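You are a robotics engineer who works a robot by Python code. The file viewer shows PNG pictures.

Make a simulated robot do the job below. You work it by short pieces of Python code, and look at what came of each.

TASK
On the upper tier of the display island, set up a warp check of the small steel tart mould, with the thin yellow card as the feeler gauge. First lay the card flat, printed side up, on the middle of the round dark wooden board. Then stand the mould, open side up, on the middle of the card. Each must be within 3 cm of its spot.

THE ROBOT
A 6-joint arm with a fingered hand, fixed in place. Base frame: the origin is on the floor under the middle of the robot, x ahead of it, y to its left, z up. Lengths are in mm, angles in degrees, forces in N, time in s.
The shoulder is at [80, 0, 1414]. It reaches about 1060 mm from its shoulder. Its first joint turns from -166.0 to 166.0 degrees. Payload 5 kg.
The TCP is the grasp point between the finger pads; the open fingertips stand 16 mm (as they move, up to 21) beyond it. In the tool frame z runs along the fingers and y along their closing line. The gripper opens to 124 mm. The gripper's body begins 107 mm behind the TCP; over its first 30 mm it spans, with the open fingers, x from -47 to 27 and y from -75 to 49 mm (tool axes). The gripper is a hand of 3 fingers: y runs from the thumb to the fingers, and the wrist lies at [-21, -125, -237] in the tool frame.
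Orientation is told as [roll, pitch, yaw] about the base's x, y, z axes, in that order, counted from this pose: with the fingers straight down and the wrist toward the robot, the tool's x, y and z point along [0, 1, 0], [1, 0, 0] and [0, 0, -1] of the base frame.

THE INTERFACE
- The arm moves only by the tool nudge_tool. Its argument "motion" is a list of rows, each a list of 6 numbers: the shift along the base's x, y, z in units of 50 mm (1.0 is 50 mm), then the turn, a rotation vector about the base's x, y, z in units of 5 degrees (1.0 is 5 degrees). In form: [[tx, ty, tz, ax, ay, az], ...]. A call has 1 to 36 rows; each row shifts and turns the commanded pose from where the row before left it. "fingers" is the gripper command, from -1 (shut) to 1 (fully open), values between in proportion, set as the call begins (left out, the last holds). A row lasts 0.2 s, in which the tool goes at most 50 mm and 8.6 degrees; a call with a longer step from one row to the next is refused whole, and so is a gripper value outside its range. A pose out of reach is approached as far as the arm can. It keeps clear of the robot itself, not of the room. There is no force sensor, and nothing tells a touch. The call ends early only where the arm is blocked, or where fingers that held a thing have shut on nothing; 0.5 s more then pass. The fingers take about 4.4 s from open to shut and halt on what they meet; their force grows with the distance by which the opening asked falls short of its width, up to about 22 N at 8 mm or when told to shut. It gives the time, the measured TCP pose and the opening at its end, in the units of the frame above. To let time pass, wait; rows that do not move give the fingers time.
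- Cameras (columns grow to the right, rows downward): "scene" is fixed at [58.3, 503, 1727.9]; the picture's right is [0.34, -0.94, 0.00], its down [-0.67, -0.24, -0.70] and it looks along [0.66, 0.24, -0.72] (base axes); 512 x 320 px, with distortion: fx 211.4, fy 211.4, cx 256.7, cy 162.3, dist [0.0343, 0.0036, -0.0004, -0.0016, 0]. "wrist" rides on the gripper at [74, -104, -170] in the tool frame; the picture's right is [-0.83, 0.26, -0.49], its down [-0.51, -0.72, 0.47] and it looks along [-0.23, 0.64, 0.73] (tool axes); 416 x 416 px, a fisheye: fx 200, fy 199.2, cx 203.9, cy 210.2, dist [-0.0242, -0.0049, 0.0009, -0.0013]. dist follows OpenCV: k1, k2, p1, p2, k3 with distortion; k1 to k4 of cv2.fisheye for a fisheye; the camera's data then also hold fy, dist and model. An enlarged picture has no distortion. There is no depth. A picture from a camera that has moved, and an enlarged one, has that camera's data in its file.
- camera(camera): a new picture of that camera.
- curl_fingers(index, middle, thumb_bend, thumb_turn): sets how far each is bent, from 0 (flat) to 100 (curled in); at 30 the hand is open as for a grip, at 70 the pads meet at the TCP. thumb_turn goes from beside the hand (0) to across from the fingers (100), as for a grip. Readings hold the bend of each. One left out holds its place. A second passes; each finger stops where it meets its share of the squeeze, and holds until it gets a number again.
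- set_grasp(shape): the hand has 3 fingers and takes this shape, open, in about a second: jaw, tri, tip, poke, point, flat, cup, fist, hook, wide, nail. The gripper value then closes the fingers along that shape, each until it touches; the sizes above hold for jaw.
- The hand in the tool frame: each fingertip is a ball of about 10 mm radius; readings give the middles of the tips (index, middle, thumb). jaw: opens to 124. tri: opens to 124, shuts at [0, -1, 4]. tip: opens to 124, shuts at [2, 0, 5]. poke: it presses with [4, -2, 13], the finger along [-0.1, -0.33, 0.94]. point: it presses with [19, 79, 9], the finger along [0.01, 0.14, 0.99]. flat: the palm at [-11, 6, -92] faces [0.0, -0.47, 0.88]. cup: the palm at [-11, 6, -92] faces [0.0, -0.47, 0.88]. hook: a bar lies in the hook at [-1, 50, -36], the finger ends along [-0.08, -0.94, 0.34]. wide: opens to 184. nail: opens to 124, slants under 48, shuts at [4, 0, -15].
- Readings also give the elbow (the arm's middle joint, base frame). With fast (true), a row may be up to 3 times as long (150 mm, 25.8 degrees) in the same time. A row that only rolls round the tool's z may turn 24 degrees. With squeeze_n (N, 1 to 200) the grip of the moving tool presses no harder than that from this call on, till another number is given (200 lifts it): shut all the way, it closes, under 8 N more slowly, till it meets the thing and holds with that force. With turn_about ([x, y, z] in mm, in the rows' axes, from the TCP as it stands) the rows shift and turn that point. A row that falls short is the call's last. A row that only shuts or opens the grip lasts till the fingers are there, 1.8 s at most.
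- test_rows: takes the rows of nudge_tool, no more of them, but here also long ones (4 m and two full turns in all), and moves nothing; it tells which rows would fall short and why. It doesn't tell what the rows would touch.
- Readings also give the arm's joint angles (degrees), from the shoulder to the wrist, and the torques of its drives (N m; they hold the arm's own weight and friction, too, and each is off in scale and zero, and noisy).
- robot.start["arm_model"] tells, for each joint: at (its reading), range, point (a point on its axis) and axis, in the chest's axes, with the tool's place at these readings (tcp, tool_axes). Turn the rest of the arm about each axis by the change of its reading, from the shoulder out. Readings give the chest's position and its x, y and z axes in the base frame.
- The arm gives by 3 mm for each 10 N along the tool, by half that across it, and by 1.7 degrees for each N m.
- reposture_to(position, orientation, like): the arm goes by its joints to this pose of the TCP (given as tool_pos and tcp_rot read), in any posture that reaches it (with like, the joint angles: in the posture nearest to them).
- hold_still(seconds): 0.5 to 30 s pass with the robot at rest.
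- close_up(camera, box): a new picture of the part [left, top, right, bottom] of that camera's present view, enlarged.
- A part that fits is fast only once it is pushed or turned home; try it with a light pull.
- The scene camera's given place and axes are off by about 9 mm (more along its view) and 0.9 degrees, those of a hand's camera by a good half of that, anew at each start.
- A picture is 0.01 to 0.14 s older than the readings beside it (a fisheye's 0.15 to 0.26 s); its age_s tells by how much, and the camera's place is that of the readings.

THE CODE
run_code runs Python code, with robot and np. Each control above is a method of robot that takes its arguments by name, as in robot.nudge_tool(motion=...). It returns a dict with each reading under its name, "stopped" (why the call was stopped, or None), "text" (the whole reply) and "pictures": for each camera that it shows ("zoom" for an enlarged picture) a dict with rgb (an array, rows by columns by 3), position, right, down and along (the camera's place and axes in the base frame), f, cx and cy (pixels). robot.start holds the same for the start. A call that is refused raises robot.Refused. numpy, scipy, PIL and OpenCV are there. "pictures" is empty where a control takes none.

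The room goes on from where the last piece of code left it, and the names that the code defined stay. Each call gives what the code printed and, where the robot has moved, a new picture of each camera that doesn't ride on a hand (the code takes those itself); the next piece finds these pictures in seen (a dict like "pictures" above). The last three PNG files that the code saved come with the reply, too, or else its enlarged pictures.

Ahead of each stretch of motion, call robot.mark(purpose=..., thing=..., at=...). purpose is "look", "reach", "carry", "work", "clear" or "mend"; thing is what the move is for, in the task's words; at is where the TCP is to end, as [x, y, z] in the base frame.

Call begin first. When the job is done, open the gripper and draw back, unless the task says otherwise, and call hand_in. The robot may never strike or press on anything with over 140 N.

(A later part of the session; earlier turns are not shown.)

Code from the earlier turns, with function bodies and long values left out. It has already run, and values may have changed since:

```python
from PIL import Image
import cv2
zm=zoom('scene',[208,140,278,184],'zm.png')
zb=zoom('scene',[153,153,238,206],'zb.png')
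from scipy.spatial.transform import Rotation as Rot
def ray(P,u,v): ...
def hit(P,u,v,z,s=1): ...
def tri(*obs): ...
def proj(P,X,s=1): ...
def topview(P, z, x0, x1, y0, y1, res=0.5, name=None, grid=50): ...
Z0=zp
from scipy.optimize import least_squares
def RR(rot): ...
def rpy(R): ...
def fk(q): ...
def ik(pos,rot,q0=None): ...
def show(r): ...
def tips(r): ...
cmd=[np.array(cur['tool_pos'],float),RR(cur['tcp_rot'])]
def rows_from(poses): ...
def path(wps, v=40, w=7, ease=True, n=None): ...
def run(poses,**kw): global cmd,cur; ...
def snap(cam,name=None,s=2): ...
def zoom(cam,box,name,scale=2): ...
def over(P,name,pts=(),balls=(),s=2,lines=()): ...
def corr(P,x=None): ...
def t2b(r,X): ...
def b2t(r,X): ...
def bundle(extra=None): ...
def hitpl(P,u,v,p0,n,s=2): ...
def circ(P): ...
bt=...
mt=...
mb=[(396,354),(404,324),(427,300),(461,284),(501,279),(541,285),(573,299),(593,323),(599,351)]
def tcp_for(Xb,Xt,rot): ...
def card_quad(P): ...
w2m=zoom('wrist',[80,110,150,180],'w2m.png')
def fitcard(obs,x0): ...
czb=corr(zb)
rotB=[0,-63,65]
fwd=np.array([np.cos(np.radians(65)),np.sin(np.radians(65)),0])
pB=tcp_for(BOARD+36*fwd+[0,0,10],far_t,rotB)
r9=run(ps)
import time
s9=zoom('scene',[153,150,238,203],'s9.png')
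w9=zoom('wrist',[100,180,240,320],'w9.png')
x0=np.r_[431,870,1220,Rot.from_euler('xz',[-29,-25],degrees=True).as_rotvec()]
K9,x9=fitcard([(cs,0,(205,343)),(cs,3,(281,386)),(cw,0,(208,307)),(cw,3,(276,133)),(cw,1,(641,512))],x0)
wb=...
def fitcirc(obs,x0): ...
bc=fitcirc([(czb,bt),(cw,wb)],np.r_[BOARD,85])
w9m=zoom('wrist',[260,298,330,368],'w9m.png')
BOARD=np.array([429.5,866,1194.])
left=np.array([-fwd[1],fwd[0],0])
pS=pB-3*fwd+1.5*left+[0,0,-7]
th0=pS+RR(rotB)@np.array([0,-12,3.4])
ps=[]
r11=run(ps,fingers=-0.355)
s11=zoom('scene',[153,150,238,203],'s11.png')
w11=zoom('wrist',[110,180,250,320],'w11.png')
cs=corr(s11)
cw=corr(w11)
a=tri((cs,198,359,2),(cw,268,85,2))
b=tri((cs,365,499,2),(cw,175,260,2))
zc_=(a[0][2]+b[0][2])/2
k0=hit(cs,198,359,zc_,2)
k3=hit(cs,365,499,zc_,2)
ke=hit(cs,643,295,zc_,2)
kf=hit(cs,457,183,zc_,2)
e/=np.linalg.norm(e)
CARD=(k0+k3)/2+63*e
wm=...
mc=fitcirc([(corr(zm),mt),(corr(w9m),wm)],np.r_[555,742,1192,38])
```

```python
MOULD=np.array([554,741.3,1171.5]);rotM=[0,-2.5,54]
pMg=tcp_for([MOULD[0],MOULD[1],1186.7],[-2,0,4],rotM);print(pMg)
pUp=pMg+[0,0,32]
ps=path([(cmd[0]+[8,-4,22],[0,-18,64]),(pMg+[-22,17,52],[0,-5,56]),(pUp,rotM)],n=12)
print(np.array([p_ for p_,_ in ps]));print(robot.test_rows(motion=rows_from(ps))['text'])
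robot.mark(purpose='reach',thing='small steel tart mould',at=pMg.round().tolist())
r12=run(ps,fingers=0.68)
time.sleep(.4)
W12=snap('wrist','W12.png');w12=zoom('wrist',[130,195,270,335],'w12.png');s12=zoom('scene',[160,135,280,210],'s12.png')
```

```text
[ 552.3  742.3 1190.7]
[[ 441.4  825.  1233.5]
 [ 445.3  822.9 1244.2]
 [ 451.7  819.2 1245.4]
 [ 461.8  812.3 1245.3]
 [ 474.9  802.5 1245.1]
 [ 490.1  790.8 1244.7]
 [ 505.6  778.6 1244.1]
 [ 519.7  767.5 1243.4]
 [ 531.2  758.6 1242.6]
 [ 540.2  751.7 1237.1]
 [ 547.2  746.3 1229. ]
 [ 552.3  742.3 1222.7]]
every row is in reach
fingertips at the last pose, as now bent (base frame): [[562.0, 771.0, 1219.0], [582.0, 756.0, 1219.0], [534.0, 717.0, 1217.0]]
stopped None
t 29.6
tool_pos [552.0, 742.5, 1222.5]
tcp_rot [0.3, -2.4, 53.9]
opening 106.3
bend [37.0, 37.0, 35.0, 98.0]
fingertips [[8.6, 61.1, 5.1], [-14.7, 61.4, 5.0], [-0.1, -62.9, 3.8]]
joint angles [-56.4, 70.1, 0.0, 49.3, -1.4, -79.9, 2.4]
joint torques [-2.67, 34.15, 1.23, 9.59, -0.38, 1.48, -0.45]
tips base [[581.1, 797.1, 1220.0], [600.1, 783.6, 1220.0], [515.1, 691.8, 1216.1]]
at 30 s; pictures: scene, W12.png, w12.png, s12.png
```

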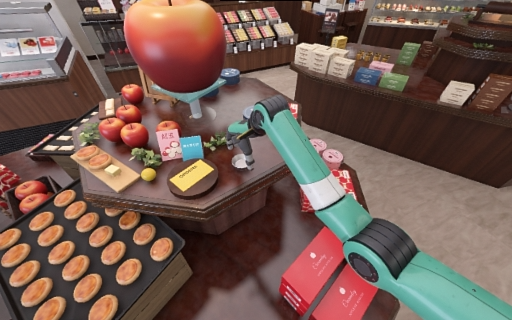

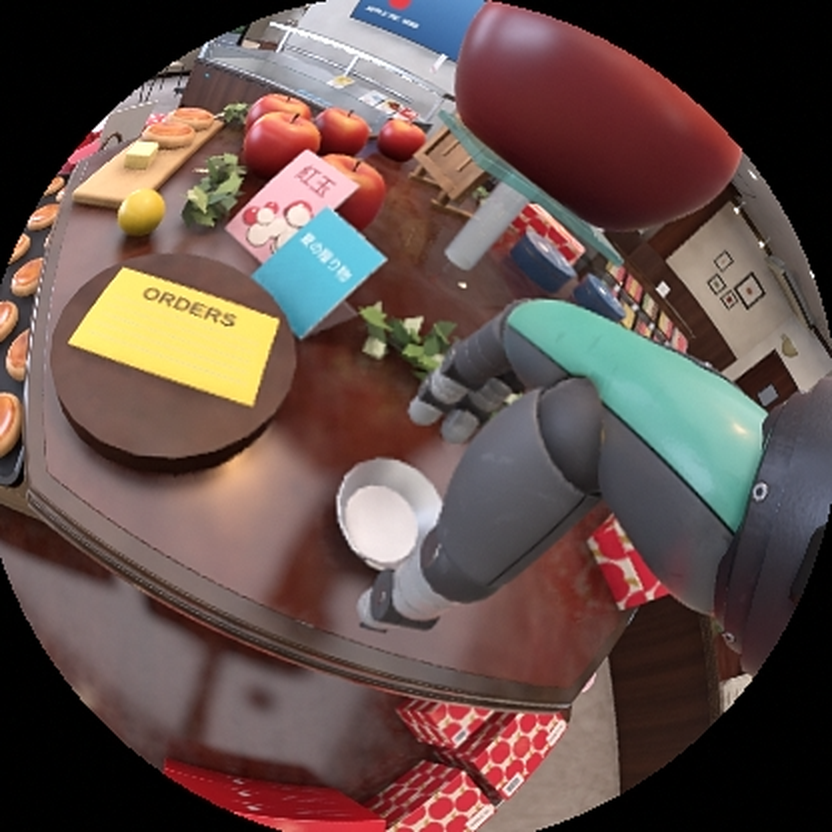

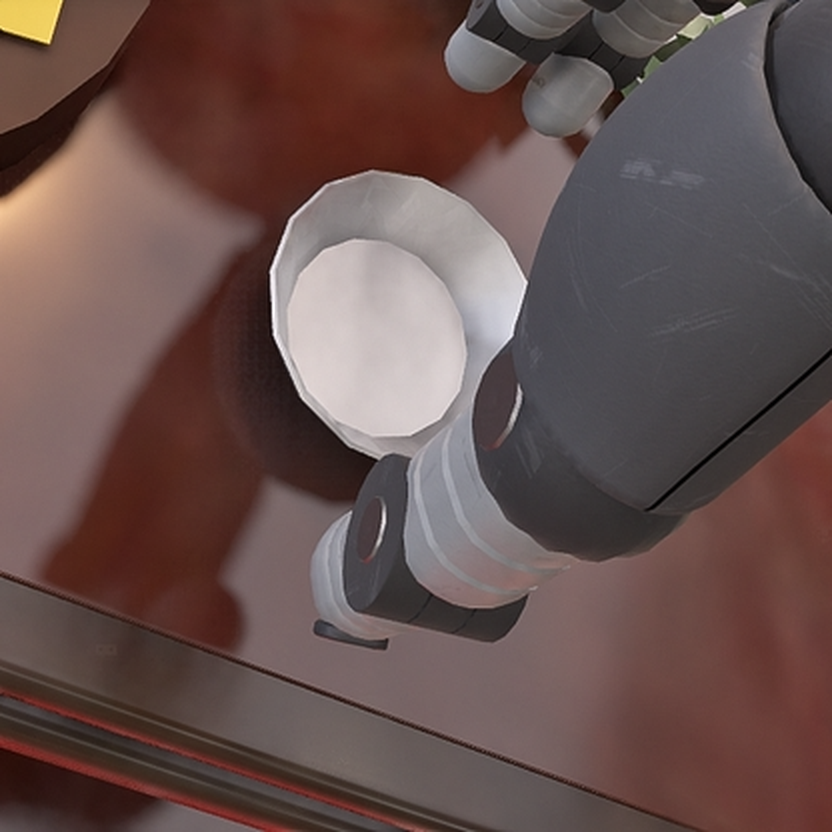

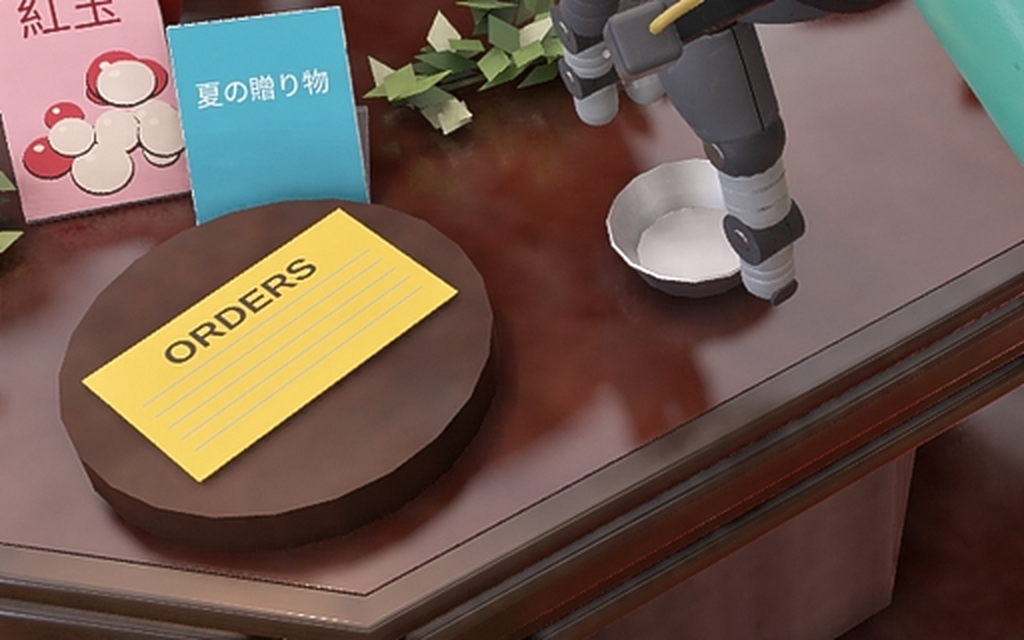

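```python
cw=corr(w12);cs=corr(s12);cW=corr(W12)
rim12=[(371,170),(325,183),(289,216),(270,270),(274,340),(300,400),(346,443),(421,177),(468,202),(504,240)]
print(circ([hit(cw,*uv,1193,2) for uv in rim12]))
print(circ([hit(cs,*uv,1193,2) for uv in [(607,221),(615,196),(634,177),(662,163),(696,158),(612,245),(631,266),(661,278),(695,282)]]))
Ks=[(82,383),(338,208),(459,291),(200,482)];Kw=[(123,267),(280,319),(252,406),(68,343)]
for a,b in zip(Ks,Kw): print(tri((cs,*a,2),(cW,*b,2)),hit(cs,*a,1195.5,2),hit(cW,*b,1195.5,2))
print(np.mean([hit(cs,*a,1195.5,2) for a in Ks],0),np.mean([hit(cW,*a,1195.5,2) for a in Kw],0))
```

```text
(array([556.8, 742.5]), np.float64(36.964502625079064))
(array([553.6, 739.9]), np.float64(37.59186419767527))
(array([ 389.6,  931.6, 1191.3]), array([2.2, 2.2])) [ 385.4  925.6 1195.5] [ 390.8  929.7 1195.5]
(array([ 509.3,  888.1, 1191.5]), array([1.6, 1.6])) [ 504.4  883.5 1195.5] [ 508.7  886.2 1195.5]
(array([ 482.4,  815.8, 1192.2]), array([1.5, 1.5])) [ 479.1  812.2 1195.5] [ 481.8  815.5 1195.5]
(array([ 363.4,  860.1, 1192. ]), array([1.9, 1.9])) [ 360.5  855.6 1195.5] [ 364.5  859.5 1195.5]
[ 432.3  869.2 1195.5] [ 436.5  872.7 1195.5]
at 30 s; pictures: none, as the robot has not moved
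```

```python
pMg=pUp+[1.5,.2,-31]
robot.mark(purpose='reach',thing='small steel tart mould',at=pMg.round().tolist())
r13=run(path([(pMg,rotM)],n=5),fingers=0.5)
r14=run([(pMg,RR(rotM))],fingers=-1,squeeze_n=8)
time.sleep(.4)
w14=zoom('wrist',[130,190,270,330],'w14.png');s14=zoom('scene',[208,137,278,181],'s14.png')
```

```text
stopped None
t 31.1
tool_pos [553.2, 741.5, 1190.1]
tcp_rot [0.2, -2.4, 53.9]
opening 93.1
bend [40.0, 40.0, 40.0, 99.0]
fingertips [[9.1, 55.6, 5.1], [-16.2, 56.1, 5.0], [-1.0, -56.3, 4.1]]
joint angles [-56.3, 67.4, 0.0, 49.6, -1.4, -77.6, 2.4]
joint torques [-2.13, 34.96, 1.08, 9.14, -0.21, 1.83, -0.59]
tips base [[578.7, 791.9, 1187.4], [599.4, 777.4, 1187.4], [521.0, 695.6, 1183.6]]
stopped None
t 33.2
tool_pos [553.2, 741.6, 1190.3]
tcp_rot [0.2, -2.4, 53.9]
opening 62.1
bend [51.0, 51.0, 50.0, 100.0]
fingertips [[9.5, 39.8, 5.0], [-16.1, 38.3, 5.6], [0.2, -42.9, 3.0]]
joint angles [-56.3, 67.4, 0.0, 49.6, -1.4, -77.6, 2.4]
joint torques [-2.46, 34.47, 0.63, 9.06, -0.26, 1.83, -0.6]
tips base [[569.1, 779.5, 1187.0], [588.9, 763.2, 1186.3], [527.8, 707.2, 1185.5]]
at 33 s; pictures: scene, w14.png, s14.png
```

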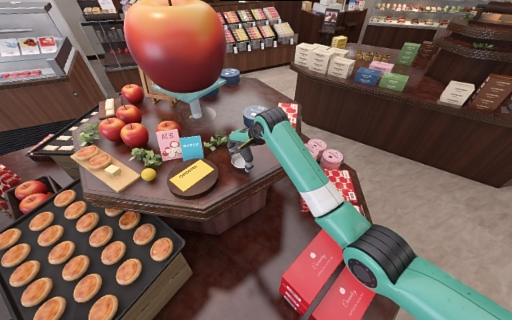

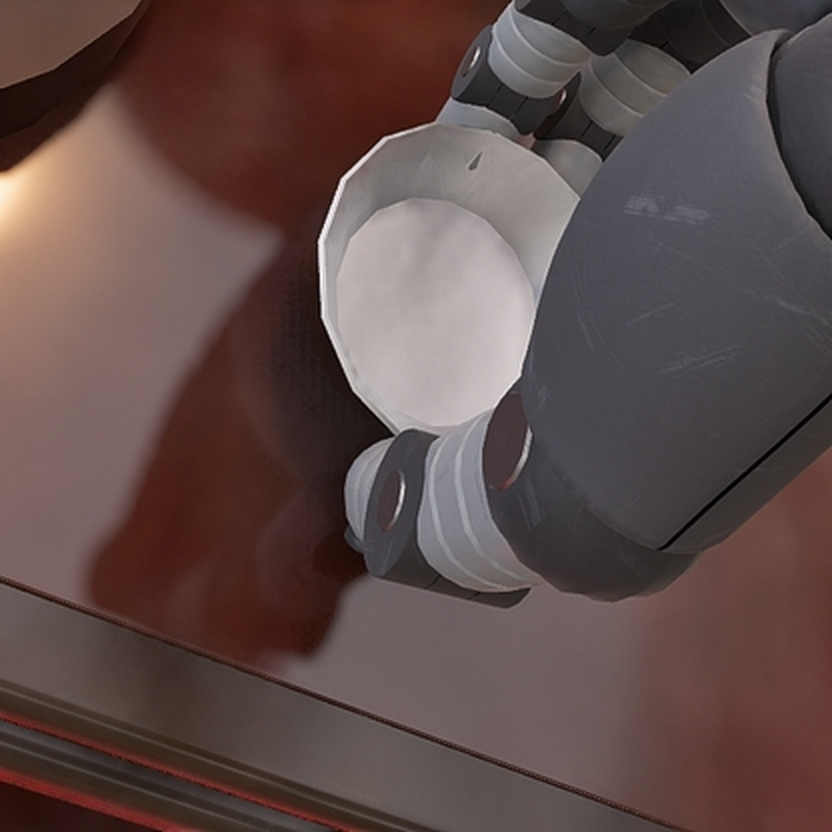

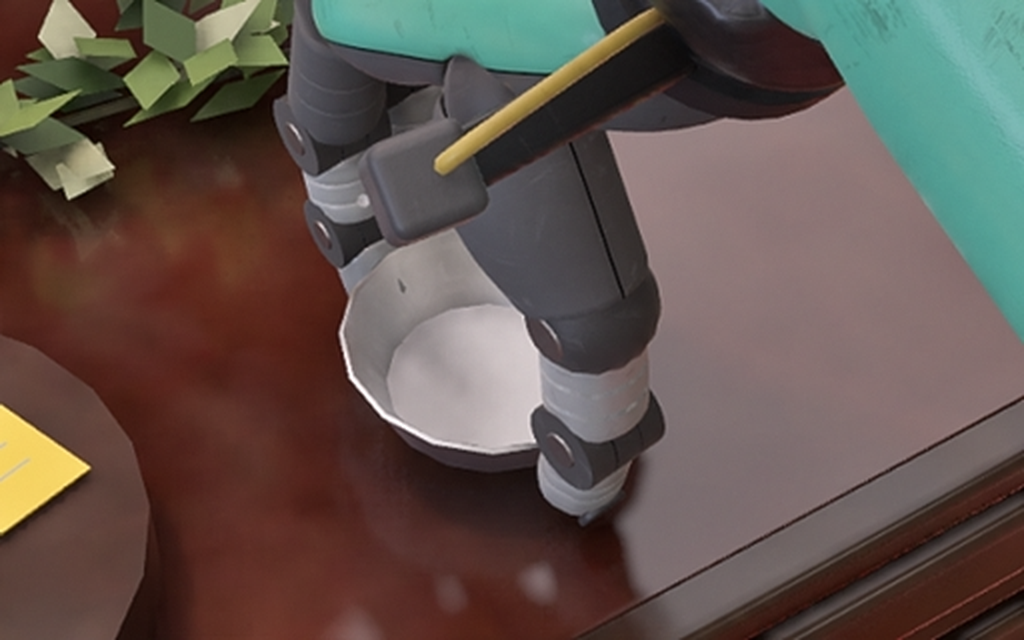

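```python
cw=corr(w14)
rim14=[(434,122),(385,136),(342,176),(318,242),(322,317),(352,388),(490,131),(538,158)]
mcn,mr=circ([hit(cw,*uv,1193,2) for uv in rim14]);print(mcn,mr)
base_t=b2t(r14,np.r_[mcn,1171.5]);print(base_t)
CARD=np.array([434,870.,1193.5])
for rot in [[0,-4,56],[0,-5,56],[0,-5.5,57],[0,-6,58],[0,-7,58]]:
    for h in [0,20]:
        pp=tcp_for(CARD+[0,0,h],base_t,rot);print(rot,pp,*ik(pp,rot,r14['joint angles']))
rotQ=[0,-5.5,57]
pQ=tcp_for(CARD,base_t,rotQ)
ps=path([(pMg+[-1,1,30],rotM),((pMg+pQ)/2*[1,1,0]+[0,0,1240],[0,-5,55.5]),(pQ+[6,-7,20],[0,-6,57]),(pQ+[0,0,7],rotQ)],v=18,w=3)
print(np.array([p_ for p_,_ in ps]));print(robot.test_rows(motion=rows_from(ps))['text'])
```

```text
[560.4 742. ] 41.73907422082473
[-5.7  3.8 19. ]
[0, -4, 56] [ 426.4  868.9 1212.1] [-68.9  86.4   0.   11.6 -10.  -57.5  15.2] 5.2
[0, -4, 56] [ 426.4  868.9 1232.1] [-68.9  87.8   0.   11.6  -9.8 -58.8  14.9] 5.9
[0, -5, 56] [ 426.3  868.7 1212.1] [-69.   86.2   0.   11.6 -10.3 -56.8  15.4] 1.8
[0, -5, 56] [ 426.3  868.7 1232.1] [-69.   87.7   0.   11.6 -10.2 -58.1  15.1] 2.5
[0, -5.5, 57] [ 426.2  868.4 1212. ] [-68.8  85.3   0.   13.5  -9.5 -57.3  13.9] 0.0
[0, -5.5, 57] [ 426.2  868.4 1232. ] [-68.8  87.6   0.   11.6  -9.4 -57.6  13.8] 0.6
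[0, -6, 58] [ 426.1  868.1 1212. ] [-68.7  81.8   0.   20.7  -8.3 -60.3  12. ] 0.0
[0, -6, 58] [ 426.1  868.1 1232. ] [-68.7  84.    0.   19.1  -8.3 -60.9  11.9] 0.0
[0, -7, 58] [ 426.   867.9 1211.9] [-68.7  78.9   0.   26.5  -8.4 -62.2  11.7] 0.0
[0, -7, 58] [ 426.   867.9 1231.9] [-68.7  80.7   0.   25.7  -8.3 -63.2  11.5] 0.0
[[ 553.7  742.6 1201.5]
 [ 553.4  743.  1213.1]
 [ 552.8  743.6 1221.8]
 [ 549.4  746.8 1226.7]
 [ 541.2  755.  1231.2]
 [ 528.8  767.3 1235.1]
 [ 514.   781.9 1238. ]
 [ 499.1  796.6 1239.7]
 [ 486.2  809.1 1240. ]
 [ 473.4  821.3 1239.5]
 [ 460.7  833.2 1238.4]
 [ 449.3  844.1 1236.8]
 [ 440.1  853.2 1234.8]
 [ 433.3  860.2 1232.5]
 [ 428.9  865.1 1227. ]
 [ 426.2  868.4 1219. ]]
every row is in reach
fingertips at the last pose, as now bent (base frame): [[441.0, 906.0, 1218.0], [461.0, 892.0, 1218.0], [403.0, 832.0, 1212.0]]
at 33 s; pictures: scene
```

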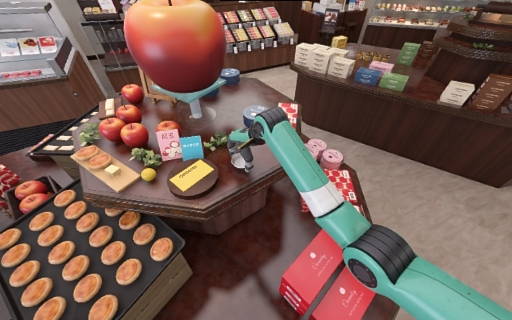

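```python
tt=np.linspace(0,2*np.pi,200)
def mould_circles(x,rr=37.6,rf=25.7,h=20):
    R=Rot.from_rotvec(np.radians([x[3],x[4],0])).as_matrix()
    return [x[:3]+np.c_[r*np.cos(tt),r*np.sin(tt),np.full(len(tt),z)]@R.T for r,z in [(rr,h+1.3),(rf,1.3)]]
def dist_poly(pc,uv):
    a=pc[:-1];d=pc[1:]-a;t=np.clip(((uv-a)*d).sum(1)/(d*d).sum(1),0,1);e=uv-a-t[:,None]*d;i=np.argmin((e*e).sum(1))
    return np.linalg.norm(e[i])*np.sign(d[i,0]*e[i,1]-d[i,1]*e[i,0])
def fitmould(obs,x0):
    def f(x):
        cs_=mould_circles(x);return np.array([dist_poly(proj(P,cs_[k],2),np.array(uv,float)) for P,k,uvs in obs for uv in uvs])
    s=least_squares(f,x0);print('rms',np.sqrt((s.fun**2).mean()).round(1),s.x);return s.x
fl14=[(412,198),(376,211),(348,239),(336,283),(340,332),(362,380),(396,411),(440,427),(455,203),(493,227),(520,264),(534,307)]
fl12=[(360,238),(326,249),(299,274),(288,313),(290,355),(310,394),(341,424),(380,437),(418,434),(448,410),(464,373),(466,330),(453,290),(430,261),(396,243)]
rs14=[(339,333),(350,293),(380,257),(349,374),(381,413),(436,442),(498,453)]
fs14=[(387,383),(396,347),(418,323),(452,309),(491,304)]
x0=np.r_[MOULD,0,0]
fitmould([(corr(w12),0,rim12),(corr(w12),1,fl12)],x0);fitmould([(corr(zm),0,mt),(corr(zm),1,mb)],x0)
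fitmould([(corr(w14),0,rim14),(corr(w14),1,fl14)],x0);fitmould([(corr(s14),0,rs14),(corr(s14),1,fs14)],x0)
xm=fitmould([(corr(w14),0,rim14),(corr(w14),1,fl14),(corr(s14),0,rs14),(corr(s14),1,fs14)],x0)
```

```text
rms 2.4 [ 559.9  742.7 1169.7   -0.5   -2.5]
rms 1.8 [ 561.7  743.9 1163.6    0.8   -1.8]
rms 2.1 [ 557.7  745.6 1174.7    6.3   -4.6]
rms 0.8 [ 568.3  750.4 1160.3    7.3   -4.7]
rms 3.6 [ 560.   746.4 1170.8    6.6   -5.2]
at 33 s; pictures: none, as the robot has not moved
```

```python
base_t=b2t(r14,np.array([555,744,1171.5]));print(base_t)
pQ=tcp_for(CARD,base_t,rotQ)
ps=path([(pMg+[-1,1,30],rotM),((pMg+pQ)/2*[1,1,0]+[0,0,1240],[0,-5,55.5]),(pQ+[6,-7,20],[0,-5.7,57]),(pQ+[0,0,8],rotQ)],v=18,w=3)
print(pQ,ik(pQ,rotQ,r14['joint angles']));print(robot.test_rows(motion=rows_from(ps))['text'])
robot.mark(purpose='carry',thing='small steel tart mould',at=pQ.round().tolist())
r15=run(ps)
time.sleep(.4)
w15=zoom('wrist',[130,190,270,330],'w15.png');s15=zoom('scene',[153,150,238,203],'s15.png')
```

```text
[-0.1  2.2 18.9]
[ 431.7  866.7 1212.1] (array([-68.4,  86.2,   0. ,  11.6,  -9.2, -56.2,  13.6]), 0.3)
every row is in reach
fingertips at the last pose, as now bent (base frame): [[446.0, 905.0, 1219.0], [467.0, 890.0, 1219.0], [409.0, 830.0, 1213.0]]
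stopped None
t 37.3
tool_pos [431.2, 868.1, 1219.7]
tcp_rot [0.2, -5.5, 57.2]
opening 60.9
bend [51.0, 51.0, 50.0, 100.0]
fingertips [[9.5, 39.8, 5.0], [-15.7, 37.5, 4.9], [0.4, -41.9, 4.1]]
joint angles [-68.4, 85.8, 0.0, 13.7, -8.8, -57.7, 13.2]
joint torques [-2.61, 35.96, 0.89, 10.41, -0.41, 1.82, -0.54]
tips base [[444.9, 907.0, 1218.6], [464.9, 891.4, 1218.4], [408.5, 833.6, 1211.6]]
at 37 s; pictures: scene, w15.png, s15.png
```

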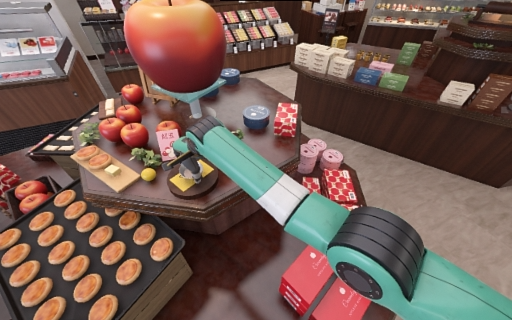

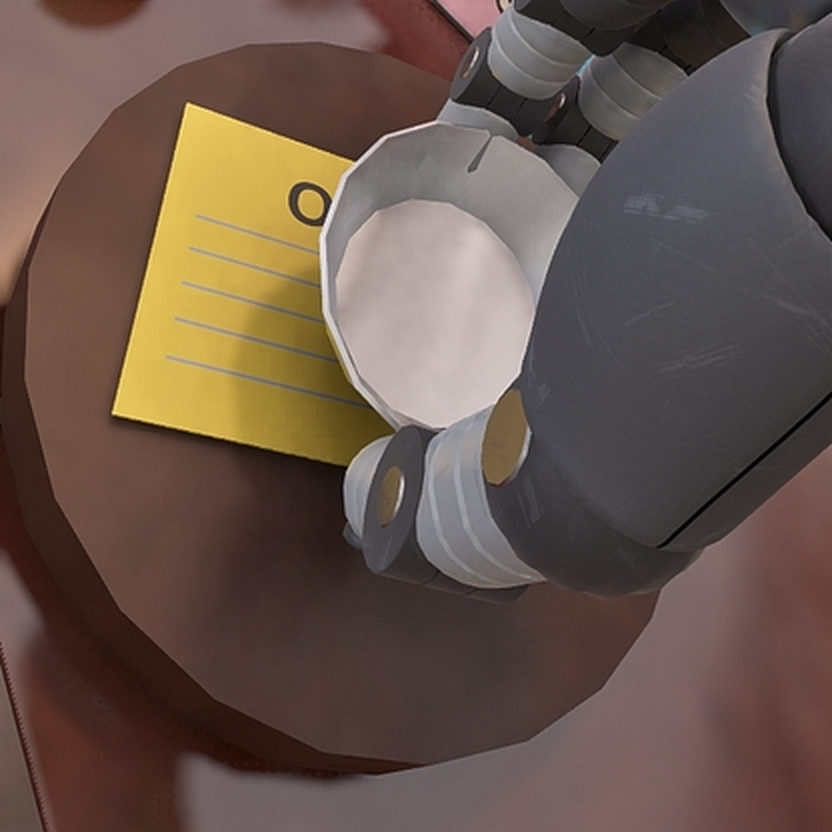

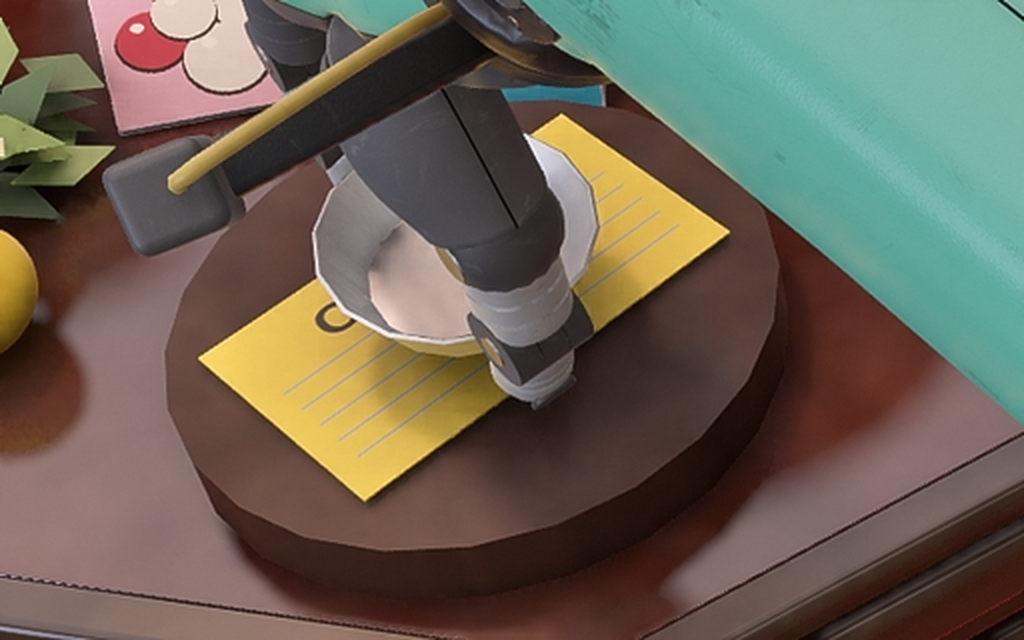

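```python
pD=pQ+[-.5,-2,1.5]
robot.mark(purpose='carry',thing='small steel tart mould',at=pD.round().tolist())
r16=run(path([(pD,rotQ)],n=4))
robot.mark(purpose='clear',thing='small steel tart mould',at=(pD+[0,0,4]).round().tolist())
r17=run([(pD+[0,0,h],RR(rotQ)) for h in [0,0,.5,1,2,3,4]],fingers=0.58)
time.sleep(.4)
w17=zoom('wrist',[130,190,270,330],'w17.png');s17=zoom('scene',[153,150,238,203],'s17.png')
```

```text
stopped None
t 38.6
tool_pos [433.0, 864.5, 1214.5]
tcp_rot [0.2, -5.5, 57.2]
opening 53.9
bend [53.0, 54.0, 52.0, 100.0]
fingertips [[8.0, 35.8, 5.5], [-14.9, 34.6, 4.8], [0.0, -38.2, 4.1]]
joint angles [-68.3, 82.6, 0.0, 19.6, -8.4, -60.4, 12.6]
joint torques [-3.0, 36.9, 1.11, 10.22, -0.43, 1.85, -0.48]
tips base [[445.8, 899.2, 1212.5], [464.4, 885.8, 1213.0], [412.6, 832.9, 1206.8]]
stopped None
t 41.5
tool_pos [431.0, 864.1, 1216.9]
tcp_rot [0.2, -5.5, 57.2]
opening 97.9
bend [39.0, 38.0, 38.0, 99.0]
fingertips [[7.1, 58.0, 5.1], [-15.6, 59.2, 5.4], [0.0, -59.1, 3.0]]
joint angles [-68.3, 82.4, 0.0, 20.7, -8.4, -61.3, 12.5]
joint torques [-2.59, 36.57, 0.7, 9.3, -0.49, 1.84, -0.56]
tips base [[456.6, 916.9, 1217.4], [476.3, 905.6, 1217.1], [399.3, 814.9, 1208.2]]
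at 42 s; pictures: scene, w17.png, s17.png
```

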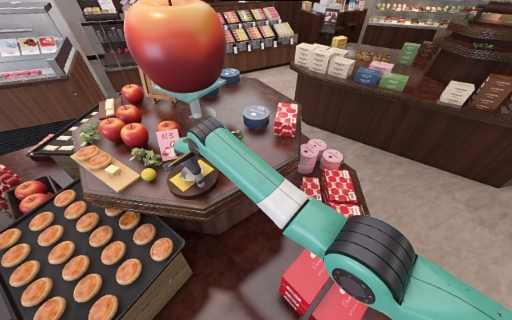

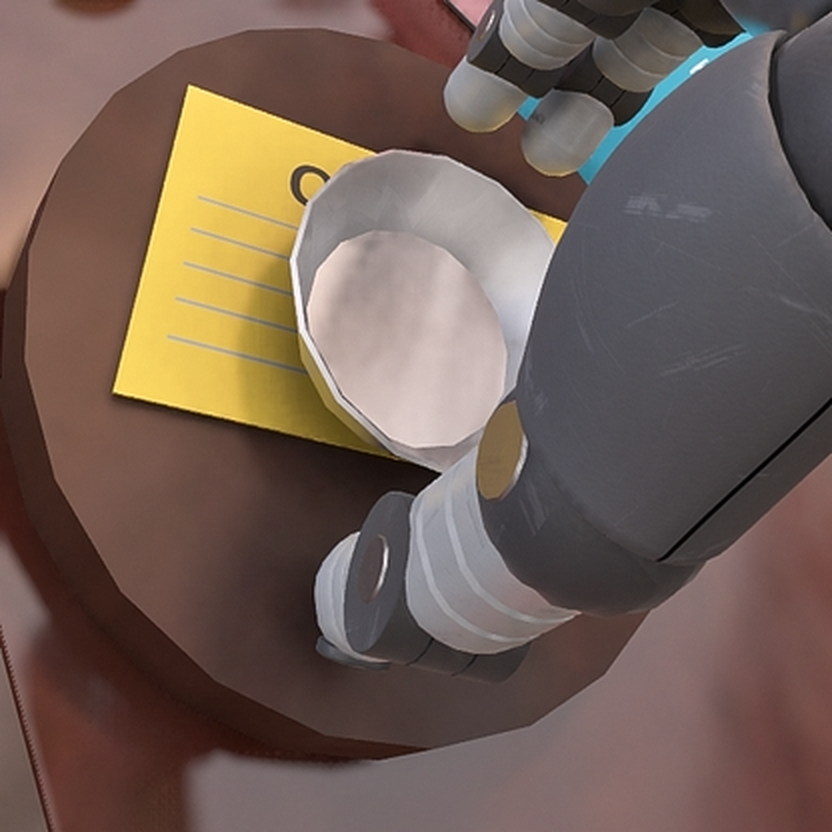

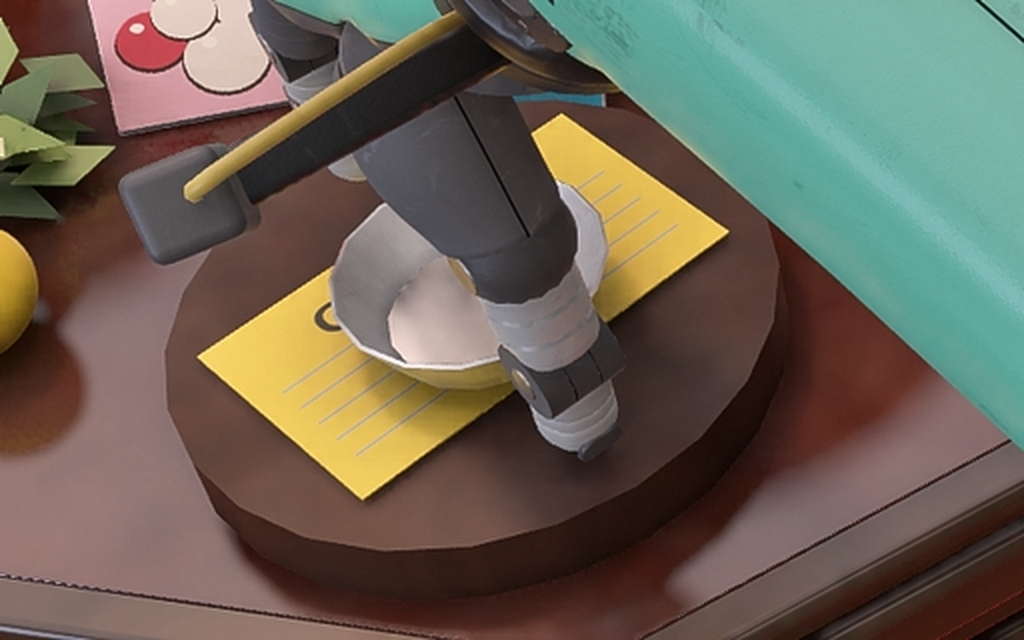

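```python
pE=np.array([440,680,1310.])
ps=path([(cmd[0]+[0,-2,42],[0,-8,57]),(pE,[0,-18,57])],v=32,w=4)
print(np.array([p_ for p_,_ in ps]));print(robot.test_rows(motion=rows_from(ps))['text'])
robot.mark(purpose='clear',thing='small steel tart mould',at=pE.tolist())
r18=run(ps,fingers=1)
time.sleep(.4)
s18=zoom('scene',[153,150,238,203],'s18.png');W18=snap('wrist','W18.png');Z18=zoom('scene',[150,110,320,216],None)
Image.fromarray(np.vstack([Z0['rgb'],Z18['rgb']])).resize((768,960),Image.LANCZOS).save('cmp.png')
```

```text
[[ 431.2  864.4 1235. ]
 [ 431.2  863.2 1255.4]
 [ 431.3  859.7 1267.8]
 [ 431.8  848.6 1279.3]
 [ 432.7  829.2 1289.7]
 [ 434.   802.2 1298.2]
 [ 435.6  770.  1304.3]
 [ 437.2  736.2 1308. ]
 [ 438.8  704.7 1309.6]
 [ 440.   680.  1310. ]]
every row is in reach
fingertips at the last pose, as now bent (base frame): [[464.0, 731.0, 1323.0], [484.0, 719.0, 1323.0], [410.0, 632.0, 1288.0]]
stopped None
t 44.0
tool_pos [440.7, 678.2, 1309.2]
tcp_rot [0.1, -18.6, 57.0]
opening 122.0
bend [30.0, 30.0, 32.0, 97.0]
fingertips [[8.5, 70.6, 3.9], [-14.6, 72.3, 5.1], [-0.6, -73.4, 2.0]]
joint angles [-61.5, 53.0, 0.0, 97.0, -3.7, -94.6, 2.4]
joint torques [-3.23, 29.6, 0.88, 6.51, -0.43, 2.11, -0.52]
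tips base [[470.7, 740.0, 1328.0], [491.1, 729.1, 1327.4], [403.7, 620.1, 1283.9]]
at 44 s; pictures: scene, s18.png, W18.png, cmp.png
```

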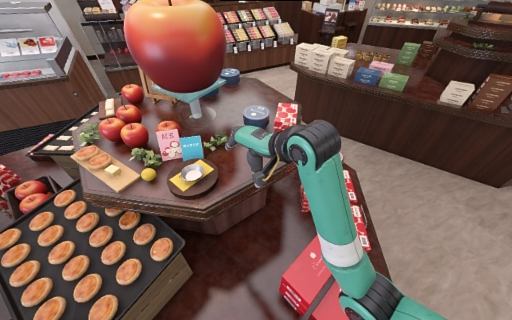

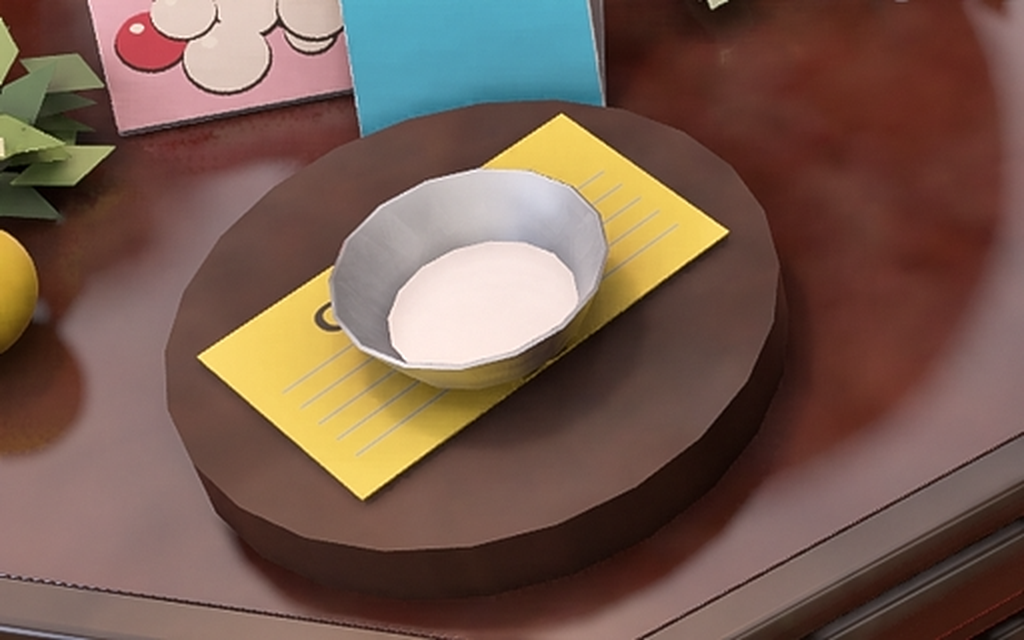

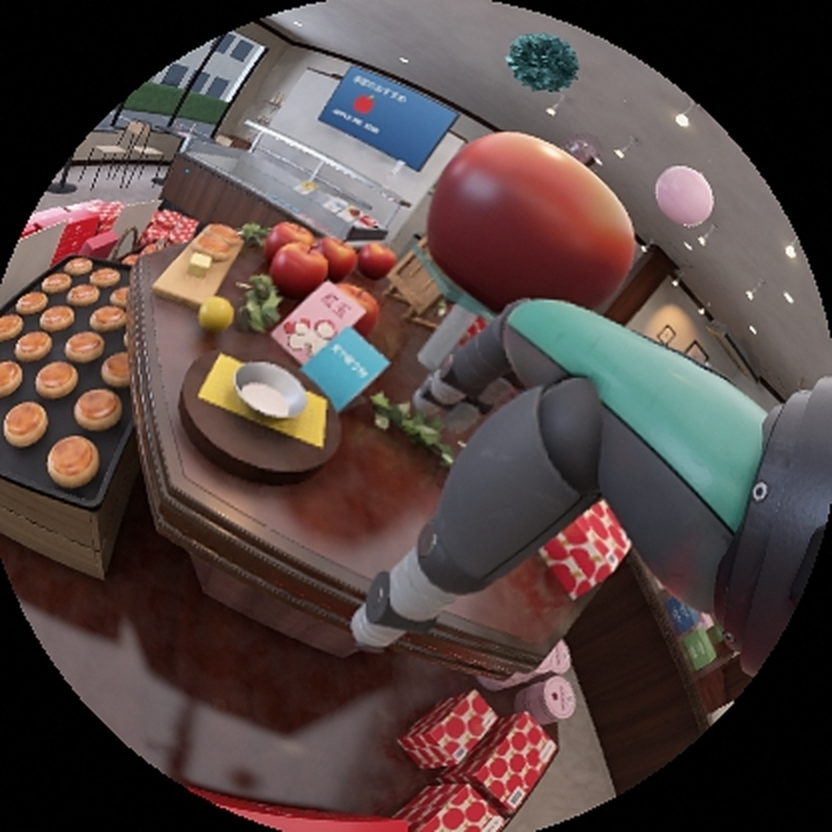

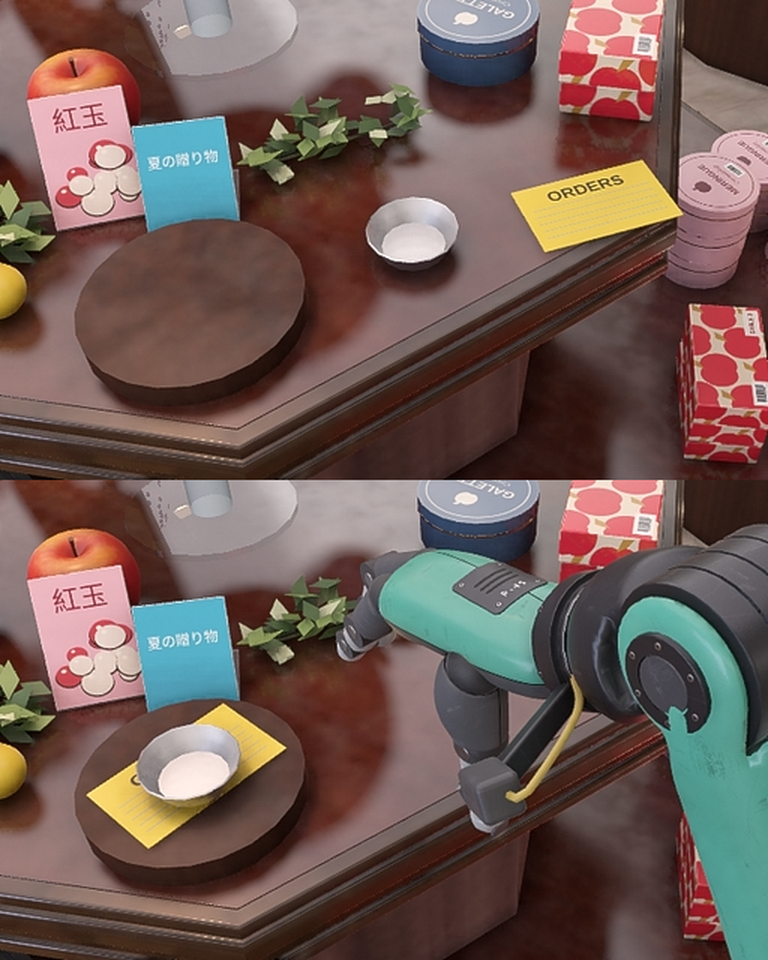

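```python
cs=corr(s18)
b=circ([hit(corr(zb),*uv,1192.5,2) for uv in bt])[0]
k=np.mean([hit(cs,*uv,1194.5,2) for uv in [(197,358),(562,114),(728,232),(362,498)]],0)[:2]
m,mr=circ([hit(cs,*uv,1215.5,2) for uv in [(329,281),(343,240),(379,206),(428,180),(482,168),(532,170),(574,186),(600,214),(609,251),(597,292),(564,330),(513,357),(455,369),(398,365),(355,346),(333,317)]])
print('board',b,'card',k,'mould',m,mr,'card-board',np.linalg.norm(k-b).round(1),'mould-card',np.linalg.norm(m-k).round(1))
w18=zoom('wrist',[85,160,180,255],'w18.png')
```

```text
board [430.6 866.5] card [433.1 870.4] mould [427.3 861.3] 37.53340444389491 card-board 4.7 mould-card 10.8
at 44 s; pictures: w18.png
```

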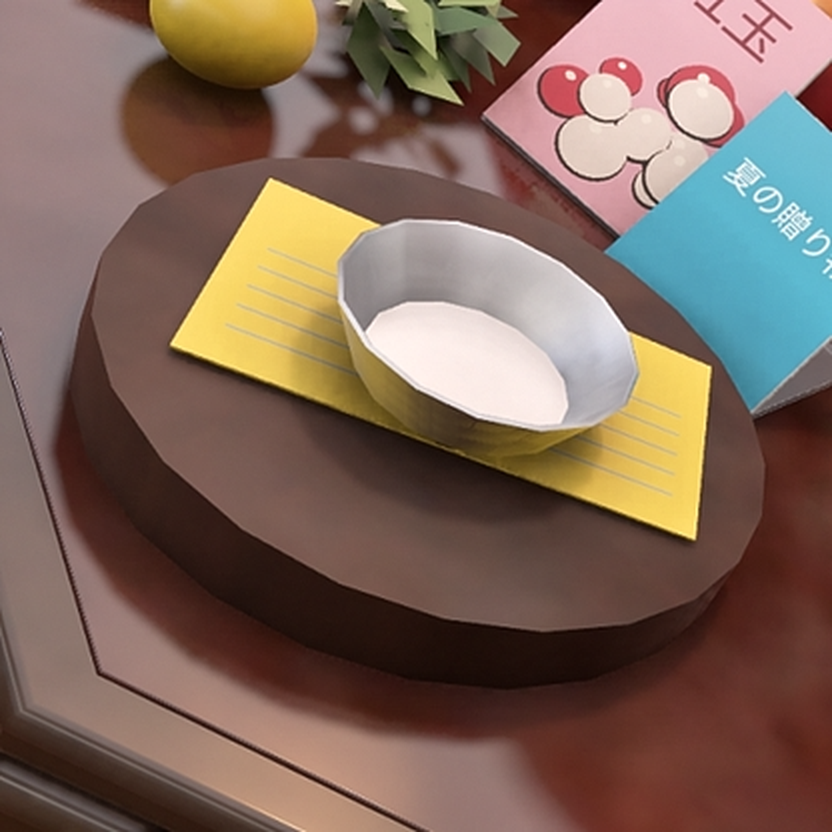

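Request:
hand_in()

```text
Handed in.
```

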